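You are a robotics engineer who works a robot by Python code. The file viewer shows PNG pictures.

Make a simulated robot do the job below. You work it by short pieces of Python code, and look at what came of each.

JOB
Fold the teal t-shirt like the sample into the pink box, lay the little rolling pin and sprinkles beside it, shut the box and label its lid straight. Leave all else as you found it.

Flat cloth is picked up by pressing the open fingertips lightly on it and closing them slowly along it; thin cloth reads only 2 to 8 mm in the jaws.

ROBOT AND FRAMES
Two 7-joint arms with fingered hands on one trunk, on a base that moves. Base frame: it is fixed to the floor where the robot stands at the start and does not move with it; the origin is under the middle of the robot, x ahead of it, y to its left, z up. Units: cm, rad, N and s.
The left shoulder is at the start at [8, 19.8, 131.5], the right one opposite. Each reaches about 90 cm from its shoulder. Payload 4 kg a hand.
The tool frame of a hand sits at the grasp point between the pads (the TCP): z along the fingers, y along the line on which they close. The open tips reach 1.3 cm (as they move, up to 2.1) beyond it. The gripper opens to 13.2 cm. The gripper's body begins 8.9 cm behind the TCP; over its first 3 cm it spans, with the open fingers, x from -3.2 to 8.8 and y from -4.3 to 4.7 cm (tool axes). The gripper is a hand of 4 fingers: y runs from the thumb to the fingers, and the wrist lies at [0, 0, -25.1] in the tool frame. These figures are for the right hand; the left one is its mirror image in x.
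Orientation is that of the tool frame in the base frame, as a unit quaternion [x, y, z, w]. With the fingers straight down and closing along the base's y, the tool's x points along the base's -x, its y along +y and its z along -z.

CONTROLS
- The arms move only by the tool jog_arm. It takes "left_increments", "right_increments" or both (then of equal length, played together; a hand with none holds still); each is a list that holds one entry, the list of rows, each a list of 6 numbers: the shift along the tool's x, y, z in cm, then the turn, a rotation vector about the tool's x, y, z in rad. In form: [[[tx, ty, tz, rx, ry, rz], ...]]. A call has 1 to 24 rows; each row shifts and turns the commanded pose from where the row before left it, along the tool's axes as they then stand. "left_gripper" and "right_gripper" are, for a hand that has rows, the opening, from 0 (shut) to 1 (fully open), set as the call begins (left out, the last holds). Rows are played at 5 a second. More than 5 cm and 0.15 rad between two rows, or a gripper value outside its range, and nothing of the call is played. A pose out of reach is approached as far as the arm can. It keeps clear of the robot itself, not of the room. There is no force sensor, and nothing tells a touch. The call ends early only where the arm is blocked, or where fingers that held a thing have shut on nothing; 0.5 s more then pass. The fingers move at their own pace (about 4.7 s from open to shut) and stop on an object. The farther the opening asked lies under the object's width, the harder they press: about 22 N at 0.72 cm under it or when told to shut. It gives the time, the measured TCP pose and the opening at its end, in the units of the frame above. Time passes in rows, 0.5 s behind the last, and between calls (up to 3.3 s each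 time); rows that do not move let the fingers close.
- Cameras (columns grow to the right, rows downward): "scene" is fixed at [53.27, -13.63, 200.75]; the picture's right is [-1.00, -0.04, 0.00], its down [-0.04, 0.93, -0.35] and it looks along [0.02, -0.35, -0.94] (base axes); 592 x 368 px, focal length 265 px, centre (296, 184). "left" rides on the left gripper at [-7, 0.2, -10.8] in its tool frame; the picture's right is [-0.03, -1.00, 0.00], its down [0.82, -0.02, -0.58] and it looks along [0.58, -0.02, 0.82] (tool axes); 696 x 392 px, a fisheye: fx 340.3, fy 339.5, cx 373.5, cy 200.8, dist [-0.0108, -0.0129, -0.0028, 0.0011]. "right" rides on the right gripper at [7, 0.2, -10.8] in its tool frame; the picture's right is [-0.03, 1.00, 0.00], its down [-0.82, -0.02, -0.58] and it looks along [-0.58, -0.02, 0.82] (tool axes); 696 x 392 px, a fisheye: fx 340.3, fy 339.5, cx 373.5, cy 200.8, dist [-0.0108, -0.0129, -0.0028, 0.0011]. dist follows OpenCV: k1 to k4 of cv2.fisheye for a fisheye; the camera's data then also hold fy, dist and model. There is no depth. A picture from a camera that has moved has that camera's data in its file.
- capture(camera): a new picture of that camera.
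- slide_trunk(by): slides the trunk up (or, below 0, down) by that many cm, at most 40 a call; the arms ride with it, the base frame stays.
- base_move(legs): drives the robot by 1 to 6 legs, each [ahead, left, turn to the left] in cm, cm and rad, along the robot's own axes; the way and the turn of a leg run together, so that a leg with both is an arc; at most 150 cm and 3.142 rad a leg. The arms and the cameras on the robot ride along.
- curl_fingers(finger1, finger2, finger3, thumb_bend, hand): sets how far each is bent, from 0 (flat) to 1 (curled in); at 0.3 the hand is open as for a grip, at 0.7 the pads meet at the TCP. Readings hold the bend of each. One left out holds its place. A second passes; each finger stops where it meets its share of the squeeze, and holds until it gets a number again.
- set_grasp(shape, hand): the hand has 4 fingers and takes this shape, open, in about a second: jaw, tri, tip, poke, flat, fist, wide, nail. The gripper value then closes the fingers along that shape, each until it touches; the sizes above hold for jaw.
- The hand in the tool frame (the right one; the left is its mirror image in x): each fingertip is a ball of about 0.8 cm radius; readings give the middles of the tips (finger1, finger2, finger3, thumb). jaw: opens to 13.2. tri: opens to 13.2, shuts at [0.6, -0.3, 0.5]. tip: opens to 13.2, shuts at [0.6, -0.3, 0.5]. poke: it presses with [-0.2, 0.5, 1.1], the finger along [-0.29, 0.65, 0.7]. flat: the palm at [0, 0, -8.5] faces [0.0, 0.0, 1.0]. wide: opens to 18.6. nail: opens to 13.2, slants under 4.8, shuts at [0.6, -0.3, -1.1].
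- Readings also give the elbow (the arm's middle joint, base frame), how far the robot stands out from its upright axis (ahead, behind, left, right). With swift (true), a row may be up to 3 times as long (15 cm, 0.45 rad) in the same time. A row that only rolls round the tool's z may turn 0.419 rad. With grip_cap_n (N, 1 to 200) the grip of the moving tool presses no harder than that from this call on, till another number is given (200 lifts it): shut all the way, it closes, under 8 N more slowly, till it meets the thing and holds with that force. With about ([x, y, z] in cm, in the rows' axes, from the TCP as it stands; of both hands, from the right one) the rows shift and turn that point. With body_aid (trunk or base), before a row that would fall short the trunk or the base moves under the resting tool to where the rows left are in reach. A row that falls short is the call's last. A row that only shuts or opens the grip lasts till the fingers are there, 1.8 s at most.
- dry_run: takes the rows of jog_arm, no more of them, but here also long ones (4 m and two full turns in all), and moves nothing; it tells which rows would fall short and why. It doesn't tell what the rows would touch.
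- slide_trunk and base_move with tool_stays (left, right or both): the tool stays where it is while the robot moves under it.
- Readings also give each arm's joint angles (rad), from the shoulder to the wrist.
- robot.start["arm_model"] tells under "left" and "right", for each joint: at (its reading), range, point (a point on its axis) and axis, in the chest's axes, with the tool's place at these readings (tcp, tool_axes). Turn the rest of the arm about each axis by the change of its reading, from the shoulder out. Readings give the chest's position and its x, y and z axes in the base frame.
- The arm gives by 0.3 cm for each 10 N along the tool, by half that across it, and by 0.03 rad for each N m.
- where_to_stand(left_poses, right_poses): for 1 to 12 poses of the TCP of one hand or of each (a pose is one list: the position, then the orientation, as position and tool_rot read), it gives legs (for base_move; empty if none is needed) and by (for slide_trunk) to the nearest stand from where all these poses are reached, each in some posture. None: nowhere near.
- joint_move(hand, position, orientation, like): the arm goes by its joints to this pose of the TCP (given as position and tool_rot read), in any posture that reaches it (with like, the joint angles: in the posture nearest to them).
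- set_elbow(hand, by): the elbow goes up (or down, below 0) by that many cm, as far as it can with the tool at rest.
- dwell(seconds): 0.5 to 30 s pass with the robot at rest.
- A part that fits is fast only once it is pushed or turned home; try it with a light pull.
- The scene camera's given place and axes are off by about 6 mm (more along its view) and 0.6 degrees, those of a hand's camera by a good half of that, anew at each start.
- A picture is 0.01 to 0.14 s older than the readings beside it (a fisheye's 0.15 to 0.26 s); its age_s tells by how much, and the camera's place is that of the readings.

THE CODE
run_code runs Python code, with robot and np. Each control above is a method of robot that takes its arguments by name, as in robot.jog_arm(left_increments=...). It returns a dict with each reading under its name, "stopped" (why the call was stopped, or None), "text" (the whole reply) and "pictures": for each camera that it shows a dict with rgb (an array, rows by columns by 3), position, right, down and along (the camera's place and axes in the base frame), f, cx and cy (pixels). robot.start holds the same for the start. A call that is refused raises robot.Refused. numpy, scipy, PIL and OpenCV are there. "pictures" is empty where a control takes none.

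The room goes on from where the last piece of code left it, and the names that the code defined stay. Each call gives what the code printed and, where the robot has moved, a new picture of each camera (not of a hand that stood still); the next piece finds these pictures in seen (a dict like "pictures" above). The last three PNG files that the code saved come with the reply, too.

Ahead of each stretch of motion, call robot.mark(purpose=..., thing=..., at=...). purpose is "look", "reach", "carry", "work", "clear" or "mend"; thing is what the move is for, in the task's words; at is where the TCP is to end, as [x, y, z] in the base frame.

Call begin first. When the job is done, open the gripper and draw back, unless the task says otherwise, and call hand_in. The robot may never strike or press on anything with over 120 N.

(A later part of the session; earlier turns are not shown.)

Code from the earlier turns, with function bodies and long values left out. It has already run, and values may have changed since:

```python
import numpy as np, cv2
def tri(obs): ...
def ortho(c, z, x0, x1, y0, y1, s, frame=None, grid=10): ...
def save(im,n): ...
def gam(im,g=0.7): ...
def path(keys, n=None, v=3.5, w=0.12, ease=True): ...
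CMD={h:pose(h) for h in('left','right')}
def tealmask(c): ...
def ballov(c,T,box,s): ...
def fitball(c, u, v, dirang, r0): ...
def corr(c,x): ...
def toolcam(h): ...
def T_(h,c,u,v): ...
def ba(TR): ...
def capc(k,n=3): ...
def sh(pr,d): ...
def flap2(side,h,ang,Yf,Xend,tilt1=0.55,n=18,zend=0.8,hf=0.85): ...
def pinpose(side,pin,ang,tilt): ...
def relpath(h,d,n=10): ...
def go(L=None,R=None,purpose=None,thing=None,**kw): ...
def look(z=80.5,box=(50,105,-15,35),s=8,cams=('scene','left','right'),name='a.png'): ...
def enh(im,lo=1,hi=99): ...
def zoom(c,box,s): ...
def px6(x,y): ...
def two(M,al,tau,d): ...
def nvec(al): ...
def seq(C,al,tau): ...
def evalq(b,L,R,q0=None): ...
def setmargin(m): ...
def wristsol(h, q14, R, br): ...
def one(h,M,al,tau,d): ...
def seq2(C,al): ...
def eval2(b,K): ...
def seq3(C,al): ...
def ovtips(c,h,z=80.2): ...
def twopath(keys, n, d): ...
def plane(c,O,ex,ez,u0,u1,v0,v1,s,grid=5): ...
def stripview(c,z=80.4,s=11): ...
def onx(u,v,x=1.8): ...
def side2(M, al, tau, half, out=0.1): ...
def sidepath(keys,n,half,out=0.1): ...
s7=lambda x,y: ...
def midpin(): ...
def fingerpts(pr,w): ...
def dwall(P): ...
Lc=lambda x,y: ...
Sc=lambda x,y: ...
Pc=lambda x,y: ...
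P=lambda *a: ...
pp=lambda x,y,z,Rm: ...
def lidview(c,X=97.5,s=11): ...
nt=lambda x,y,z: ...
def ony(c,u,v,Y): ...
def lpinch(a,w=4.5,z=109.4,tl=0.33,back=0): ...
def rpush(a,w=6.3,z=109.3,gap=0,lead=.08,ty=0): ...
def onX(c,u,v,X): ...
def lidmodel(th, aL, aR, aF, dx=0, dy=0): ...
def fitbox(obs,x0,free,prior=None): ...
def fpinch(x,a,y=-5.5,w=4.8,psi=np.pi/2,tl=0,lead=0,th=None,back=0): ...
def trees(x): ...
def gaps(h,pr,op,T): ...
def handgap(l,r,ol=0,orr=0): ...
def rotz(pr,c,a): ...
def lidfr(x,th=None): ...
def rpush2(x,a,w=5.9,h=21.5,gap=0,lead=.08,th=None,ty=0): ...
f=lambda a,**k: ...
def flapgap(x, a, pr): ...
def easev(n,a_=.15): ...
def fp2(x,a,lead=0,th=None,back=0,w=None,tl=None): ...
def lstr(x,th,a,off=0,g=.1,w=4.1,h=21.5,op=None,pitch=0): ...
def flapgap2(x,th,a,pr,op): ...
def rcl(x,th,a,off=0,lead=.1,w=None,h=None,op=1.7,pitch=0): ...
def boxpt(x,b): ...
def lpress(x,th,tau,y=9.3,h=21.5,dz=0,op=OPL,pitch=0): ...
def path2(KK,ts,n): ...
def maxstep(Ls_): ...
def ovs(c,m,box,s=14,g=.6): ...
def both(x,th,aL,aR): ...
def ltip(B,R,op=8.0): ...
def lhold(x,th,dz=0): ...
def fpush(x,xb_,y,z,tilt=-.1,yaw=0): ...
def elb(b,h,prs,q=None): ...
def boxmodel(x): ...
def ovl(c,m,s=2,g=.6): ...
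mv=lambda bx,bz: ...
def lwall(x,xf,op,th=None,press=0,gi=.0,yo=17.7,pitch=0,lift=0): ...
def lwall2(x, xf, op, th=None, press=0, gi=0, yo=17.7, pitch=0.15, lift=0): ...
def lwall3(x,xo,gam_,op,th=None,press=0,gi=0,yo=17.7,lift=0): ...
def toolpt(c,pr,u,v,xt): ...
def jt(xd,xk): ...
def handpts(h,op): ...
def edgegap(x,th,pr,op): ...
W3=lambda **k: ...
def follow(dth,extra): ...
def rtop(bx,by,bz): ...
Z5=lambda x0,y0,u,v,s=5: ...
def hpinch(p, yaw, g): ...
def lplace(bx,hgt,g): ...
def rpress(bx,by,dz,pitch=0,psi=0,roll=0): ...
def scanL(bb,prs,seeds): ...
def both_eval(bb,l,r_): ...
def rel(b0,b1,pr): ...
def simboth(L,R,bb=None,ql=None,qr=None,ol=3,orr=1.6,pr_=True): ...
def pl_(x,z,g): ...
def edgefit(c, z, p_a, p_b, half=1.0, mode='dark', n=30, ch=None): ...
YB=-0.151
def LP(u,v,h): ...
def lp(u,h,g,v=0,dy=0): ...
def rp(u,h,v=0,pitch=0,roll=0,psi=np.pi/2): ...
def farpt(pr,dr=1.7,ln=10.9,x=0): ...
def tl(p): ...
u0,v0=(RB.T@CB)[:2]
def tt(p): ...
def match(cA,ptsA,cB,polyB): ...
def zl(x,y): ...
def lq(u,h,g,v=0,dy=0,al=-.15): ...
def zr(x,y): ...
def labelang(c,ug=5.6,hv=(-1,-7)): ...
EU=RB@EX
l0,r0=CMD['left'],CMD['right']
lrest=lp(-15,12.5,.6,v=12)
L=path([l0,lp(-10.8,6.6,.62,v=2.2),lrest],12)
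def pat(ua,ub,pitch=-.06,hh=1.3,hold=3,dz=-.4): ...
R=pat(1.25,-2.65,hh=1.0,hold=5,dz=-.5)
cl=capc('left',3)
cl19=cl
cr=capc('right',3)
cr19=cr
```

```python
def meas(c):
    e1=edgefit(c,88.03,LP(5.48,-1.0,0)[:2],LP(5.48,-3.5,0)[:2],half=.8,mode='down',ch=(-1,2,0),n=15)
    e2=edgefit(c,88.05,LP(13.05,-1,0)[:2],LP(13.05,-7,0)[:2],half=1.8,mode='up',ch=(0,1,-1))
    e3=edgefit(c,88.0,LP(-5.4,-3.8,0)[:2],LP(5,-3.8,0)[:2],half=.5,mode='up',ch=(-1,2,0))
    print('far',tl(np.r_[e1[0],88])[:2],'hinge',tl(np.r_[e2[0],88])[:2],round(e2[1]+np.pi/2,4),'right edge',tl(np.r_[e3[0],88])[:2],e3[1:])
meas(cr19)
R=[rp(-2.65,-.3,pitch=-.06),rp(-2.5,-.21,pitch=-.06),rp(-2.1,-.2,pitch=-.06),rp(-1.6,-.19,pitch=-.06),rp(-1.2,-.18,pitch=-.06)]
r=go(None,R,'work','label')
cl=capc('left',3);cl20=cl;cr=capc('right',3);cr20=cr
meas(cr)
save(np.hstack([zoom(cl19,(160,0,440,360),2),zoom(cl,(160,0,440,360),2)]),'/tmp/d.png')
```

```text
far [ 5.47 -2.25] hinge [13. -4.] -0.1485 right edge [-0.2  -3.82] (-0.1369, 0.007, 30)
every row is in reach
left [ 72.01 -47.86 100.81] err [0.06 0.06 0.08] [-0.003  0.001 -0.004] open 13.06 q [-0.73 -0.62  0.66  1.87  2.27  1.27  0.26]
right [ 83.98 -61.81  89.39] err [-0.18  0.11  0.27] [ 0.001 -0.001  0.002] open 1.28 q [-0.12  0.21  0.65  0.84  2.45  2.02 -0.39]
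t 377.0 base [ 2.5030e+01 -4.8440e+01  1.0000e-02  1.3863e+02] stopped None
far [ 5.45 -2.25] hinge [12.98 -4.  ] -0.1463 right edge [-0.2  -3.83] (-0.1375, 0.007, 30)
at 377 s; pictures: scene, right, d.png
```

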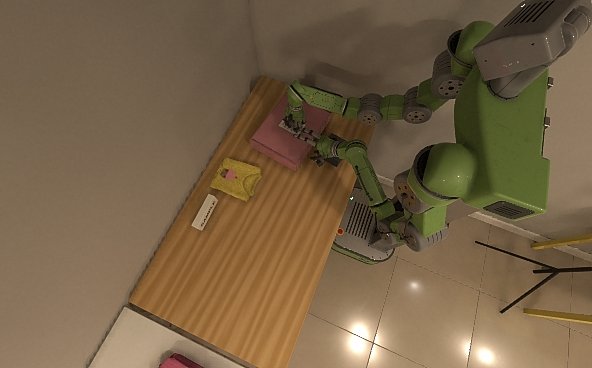

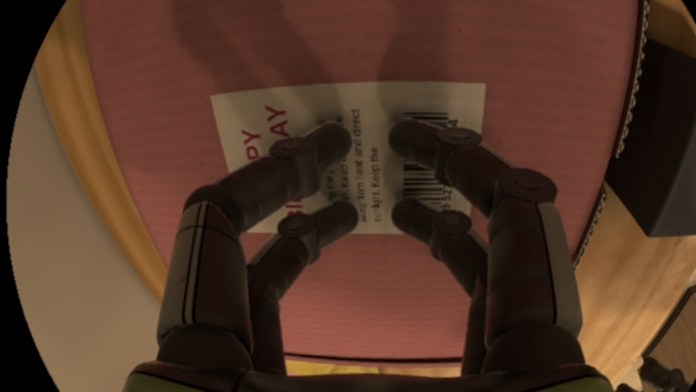

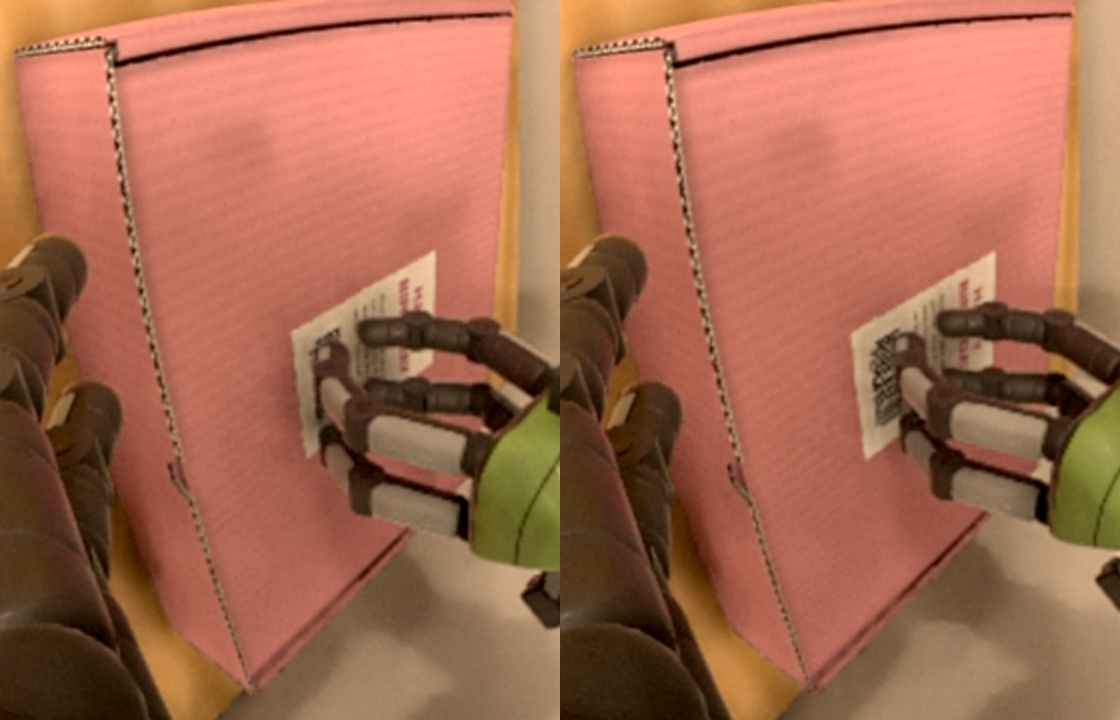

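```python
R=[rp(u,h,pitch=-.06) for u,h in((-.6,-.18),(.4,-.17),(1.5,-.16),(2.6,-.15),(3.7,-.14),(4.8,-.13),(5.7,-.12),(6.2,.3),(6.2,1.6))]
r=go(None,R,'work','label')
if r is not None:
    l0,r0=CMD['left'],CMD['right']
    R=path([r0,rp(4.5,7,0,pitch=-.06),rp(-3,15,-1,pitch=-.06)],13)
    L=path([l0,lp(-21,19,.6,v=17)],13)
    print([handgap(l,r_,13,min(13,1.3+.56*i)) for i,(l,r_) in enumerate(zip(L,R))],handgap(L[-1],R[-1],13,13))
    simboth(L[-1:],R[-1:],ol=13)
    r=go(L,R,'clear','pink box',gr=1.0)
cl=capc('left',3);cl21=cl;cr=capc('right',3);cr21=cr;cs=capc('scene',4);cs21=cs
save(gam(ortho(cr,88.0,u0-17,u0+17,v0-20,v0+20,24,frame=YB,grid=2)),'/tmp/d.png')
save(gam(cv2.resize(cl['rgb'],None,fx=2,fy=2,interpolation=cv2.INTER_CUBIC)),'/tmp/e.png')
save(zoom(cs,(170,60,400,260),5),'/tmp/f.png')
```

```text
every row is in reach
left [ 72.02 -47.88 100.8 ] err [0.07 0.04 0.07] [-0.003  0.001 -0.004] open 13.06 q [-0.73 -0.62  0.66  1.87  2.26  1.27  0.26]
right [ 91.38 -62.92  90.92] err [-0.09  0.11  0.02] [-0.002 -0.001  0.003] open 1.34 q [-0.08  0.61  0.4   0.57  2.54  1.85 -0.34]
t 379.4 base [ 2.5030e+01 -4.8450e+01  1.0000e-02  1.3863e+02] stopped None
[13.4, 13.6, 14.0, 14.2, 14.4, 14.7, 14.8, 15.0, 15.0, 15.1, 15.1, 15.2, 15.1] 15.2
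0 [ 66.8 -42.1 107.2] [ 82.2 -62.6 104.3] 0.01 0.0 cl 14.7 zmin 100.1 [-0.67 -0.89  0.75  2.17  2.3   1.38  0.09] [ 0.78  2.1   2.55 -0.76]
every row is in reach
left [ 66.81 -42.05 107.34] err [0.05 0.03 0.11] [-0.003  0.001 -0.004] open 13.06 q [-0.67 -0.84  0.66  2.23  2.3   1.4   0.08]
right [ 82.16 -62.5  104.35] err [-0.07  0.13  0.05] [-0.002 -0.001  0.003] open 13.12 q [-0.11  0.06  1.19  0.75  2.13  2.51 -0.73]
t 383.0 base [ 2.5030e+01 -4.8450e+01  1.0000e-02  1.3893e+02] stopped None
at 383 s; pictures: scene, right, left, d.png, e.png, f.png
```

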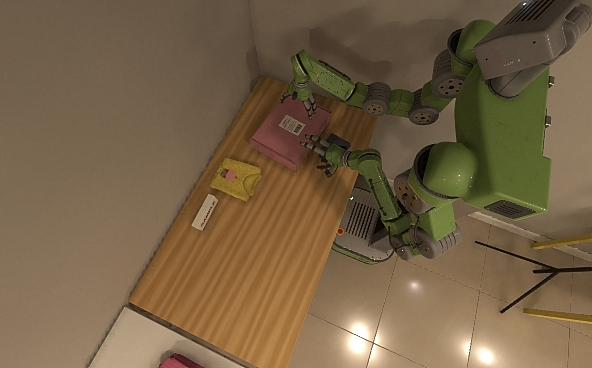

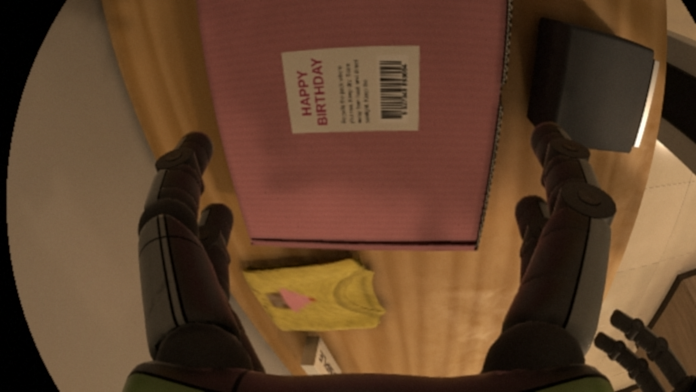

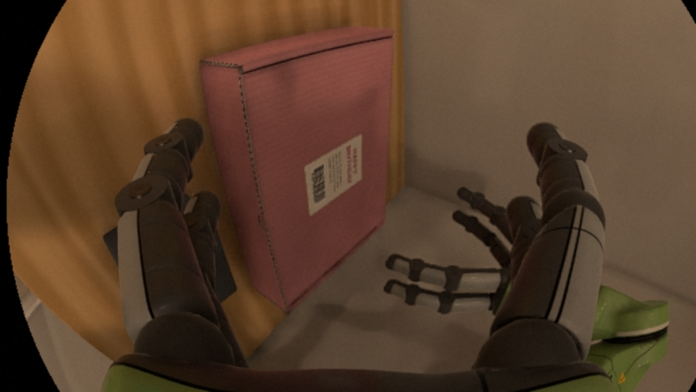

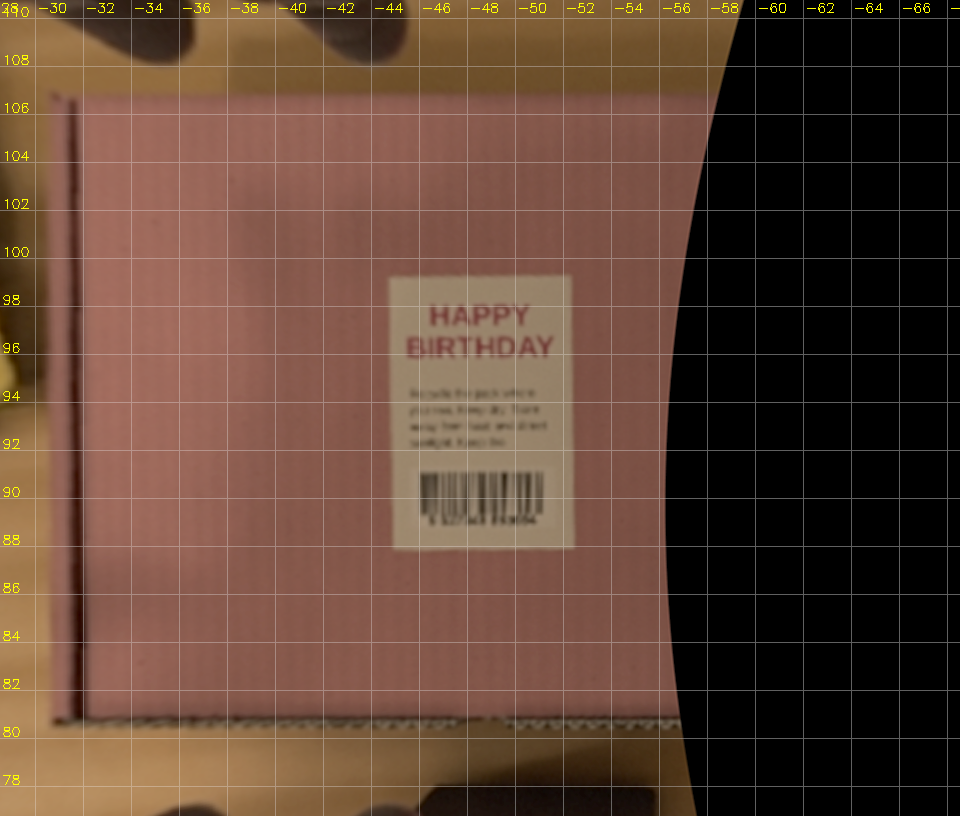

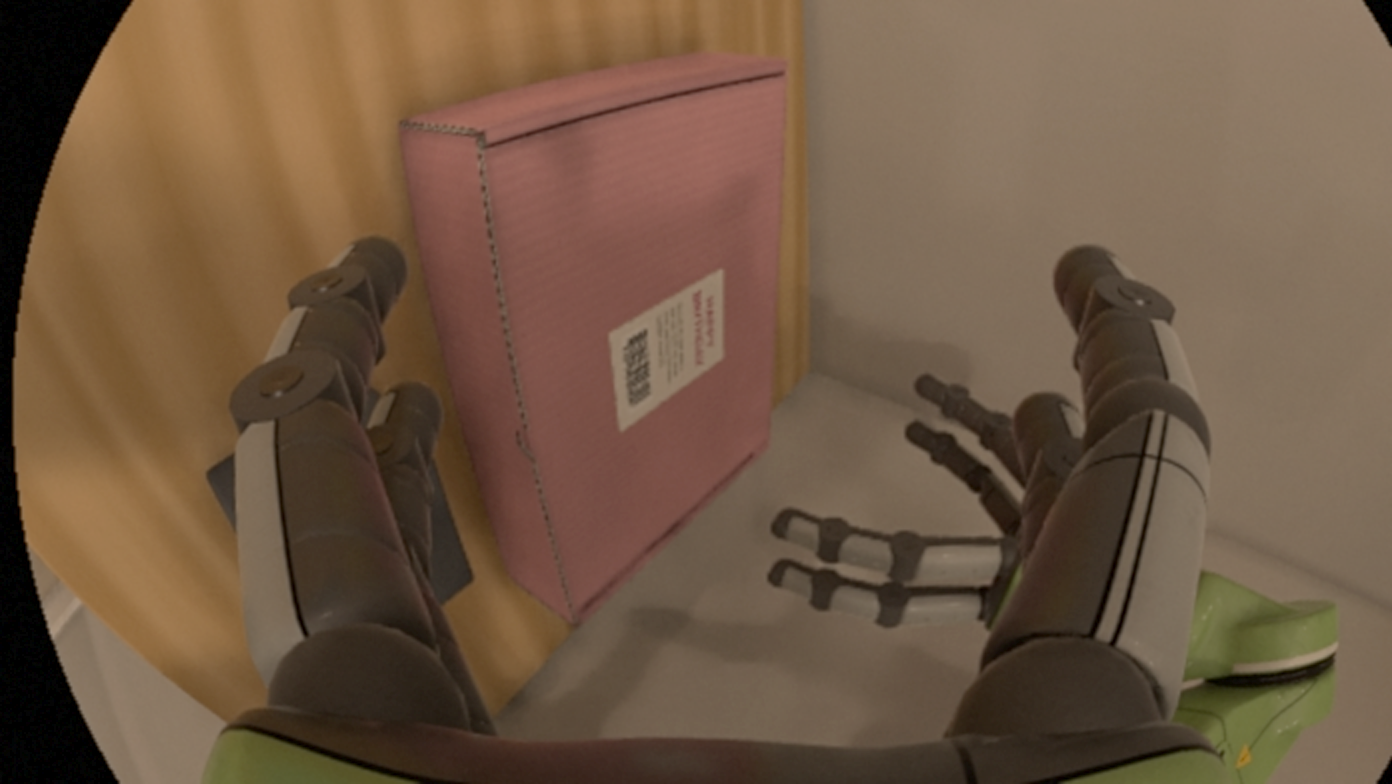

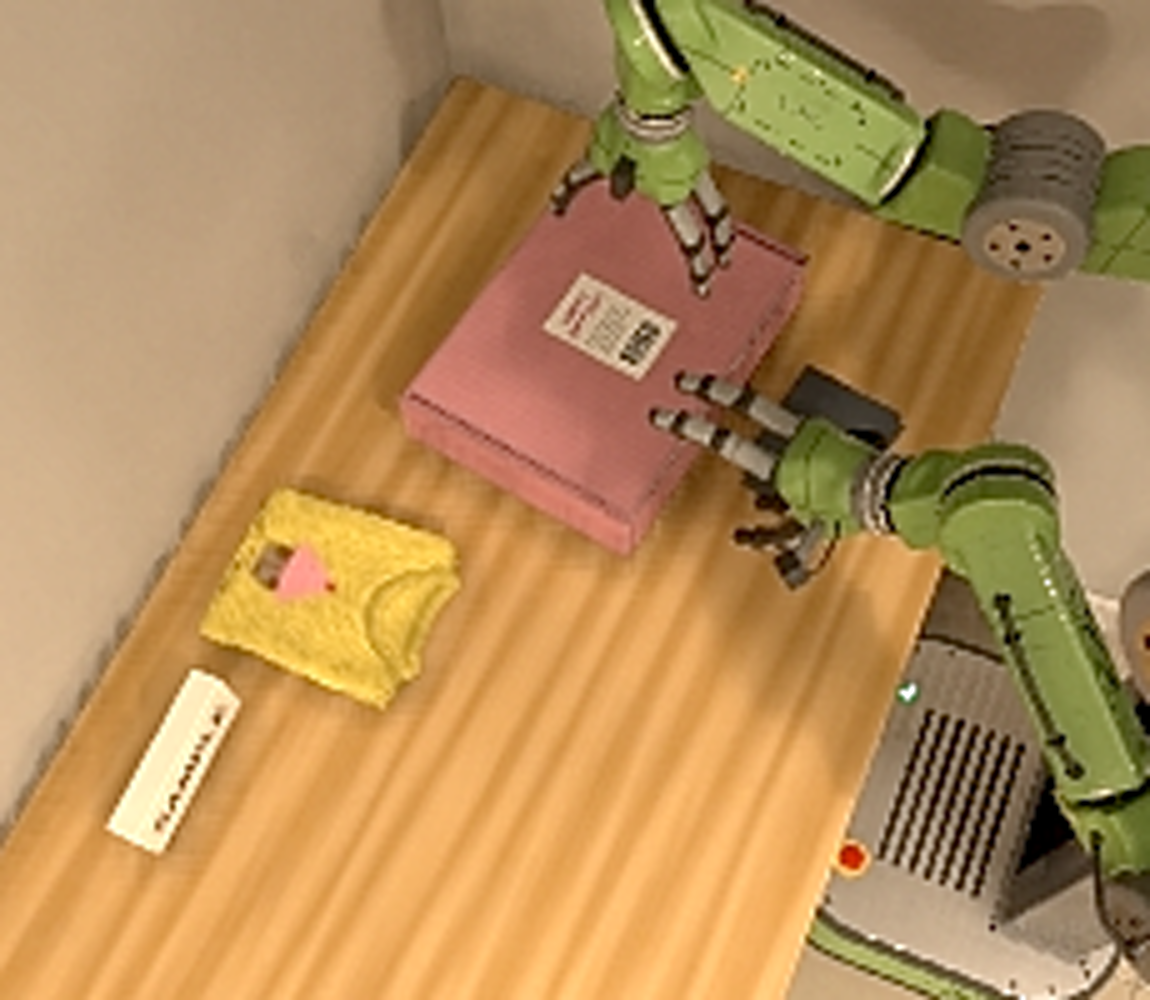

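```python
c=cr21
E={'far':edgefit(c,88.03,LP(5.5,3.3,0)[:2],LP(5.5,-3.4,0)[:2],half=.5,mode='down',ch=(-1,2,0)),
'near':edgefit(c,87.95,LP(-5.9,3.2,0)[:2],LP(-5.9,-3.5,0)[:2],half=.5,mode='up',ch=(-1,2,0)),
'hinge':edgefit(c,88.05,LP(13.05,15,0)[:2],LP(13.05,-7,0)[:2],half=.6,mode='up',ch=(0,1,-1)),
'front':edgefit(c,87.8,LP(-12.95,15,0)[:2],LP(-12.95,-7,0)[:2],half=.3)}
for k,e in E.items(): print(k,tl(np.r_[e[0],88])[:2],round(np.degrees(e[1]+np.pi/2),2),e[2:])
for k,v_,m in(('right',-3.8,'up'),('left',3.75,'down')):
    e=edgefit(c,88,LP(-5.4,v_,0)[:2],LP(5,v_,0)[:2],half=.5,mode=m,ch=(-1,2,0));print(k,tl(np.r_[e[0],88])[:2],round(np.degrees(e[1]),2),e[2:])
for n_,a,b in(('FL',(291.3,133),(361.5,134.3)),('FR',(282,52.3),(361.3,178.5)),('NL',(418.3,130.3),(304.3,165.3)),('NR',(419.7,45.3),(310,215.5))):
    t=tri([(cr21,*a),(cl21,*b)]);print(n_,tl(t[0]),t[1][0])
s0=robot.start['pictures']['scene']['rgb']
save(cv2.resize(np.vstack([s0,cs21['rgb']]),None,fx=1.7,fy=1.7,interpolation=cv2.INTER_CUBIC),'/tmp/d.png')
```

```text
far [ 5.51 -0.05] -8.29 (0.013, 30)
near [-5.88 -0.14] -8.11 (0.027, 29)
hinge [13.1  4. ] -8.52 (0.024, 28)
front [-12.96   4.06] -8.55 (0.015, 26)
right [ 0.09 -3.84] -8.02 (0.016, 26)
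left [-0.28  3.73] -7.84 (0.02, 27)
FL [ 5.56  3.84 -0.03] 0.0
FR [ 5.54 -3.69 -0.05] 0.09
NL [-5.9   3.85 -0.29] 0.09
NR [-5.85 -3.81 -0.21] 0.09
at 383 s; pictures: d.png
```

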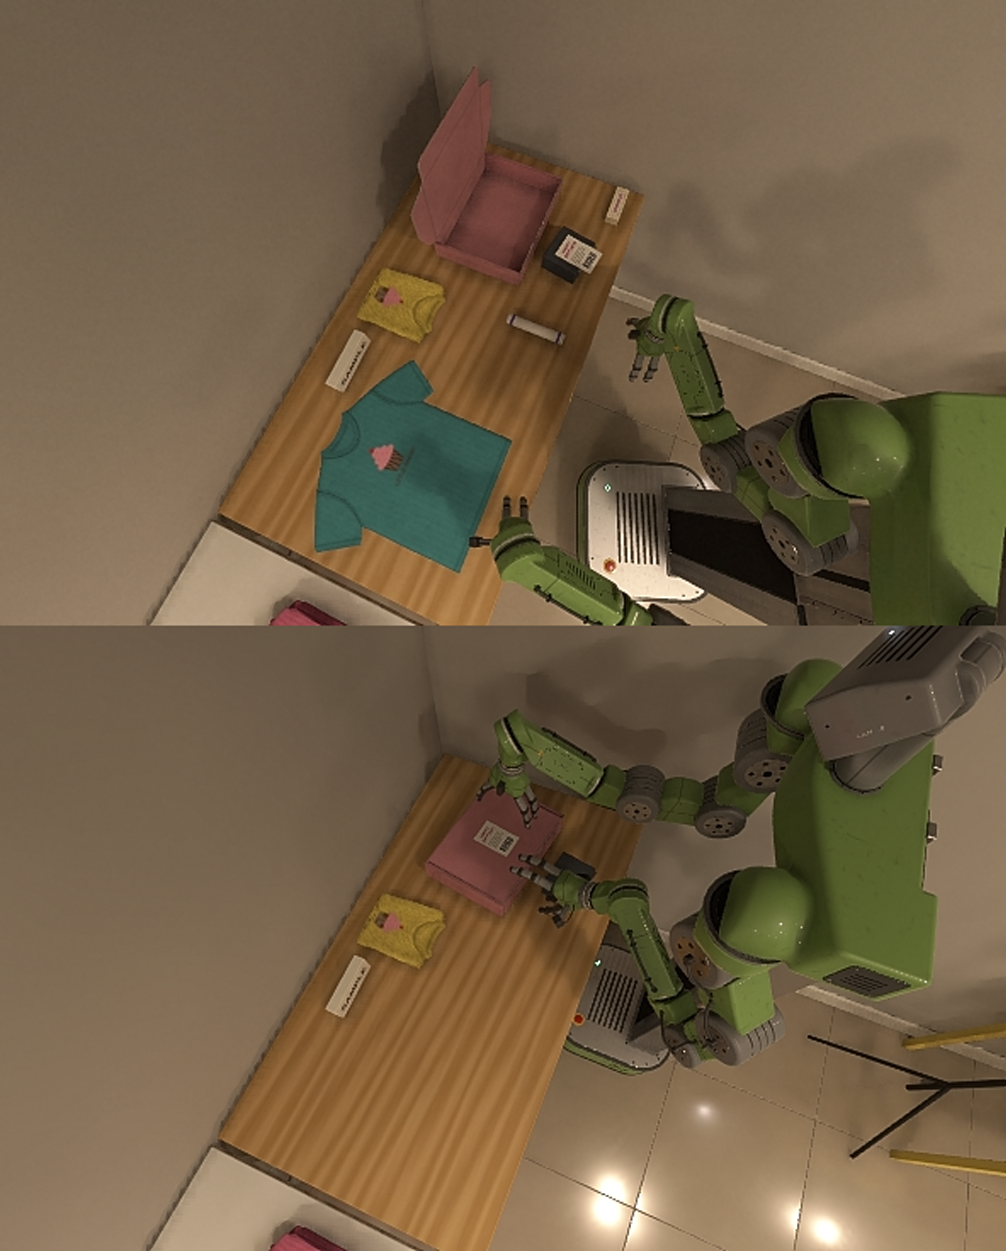

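Request:
hand_in()

```text
Handed in.
```

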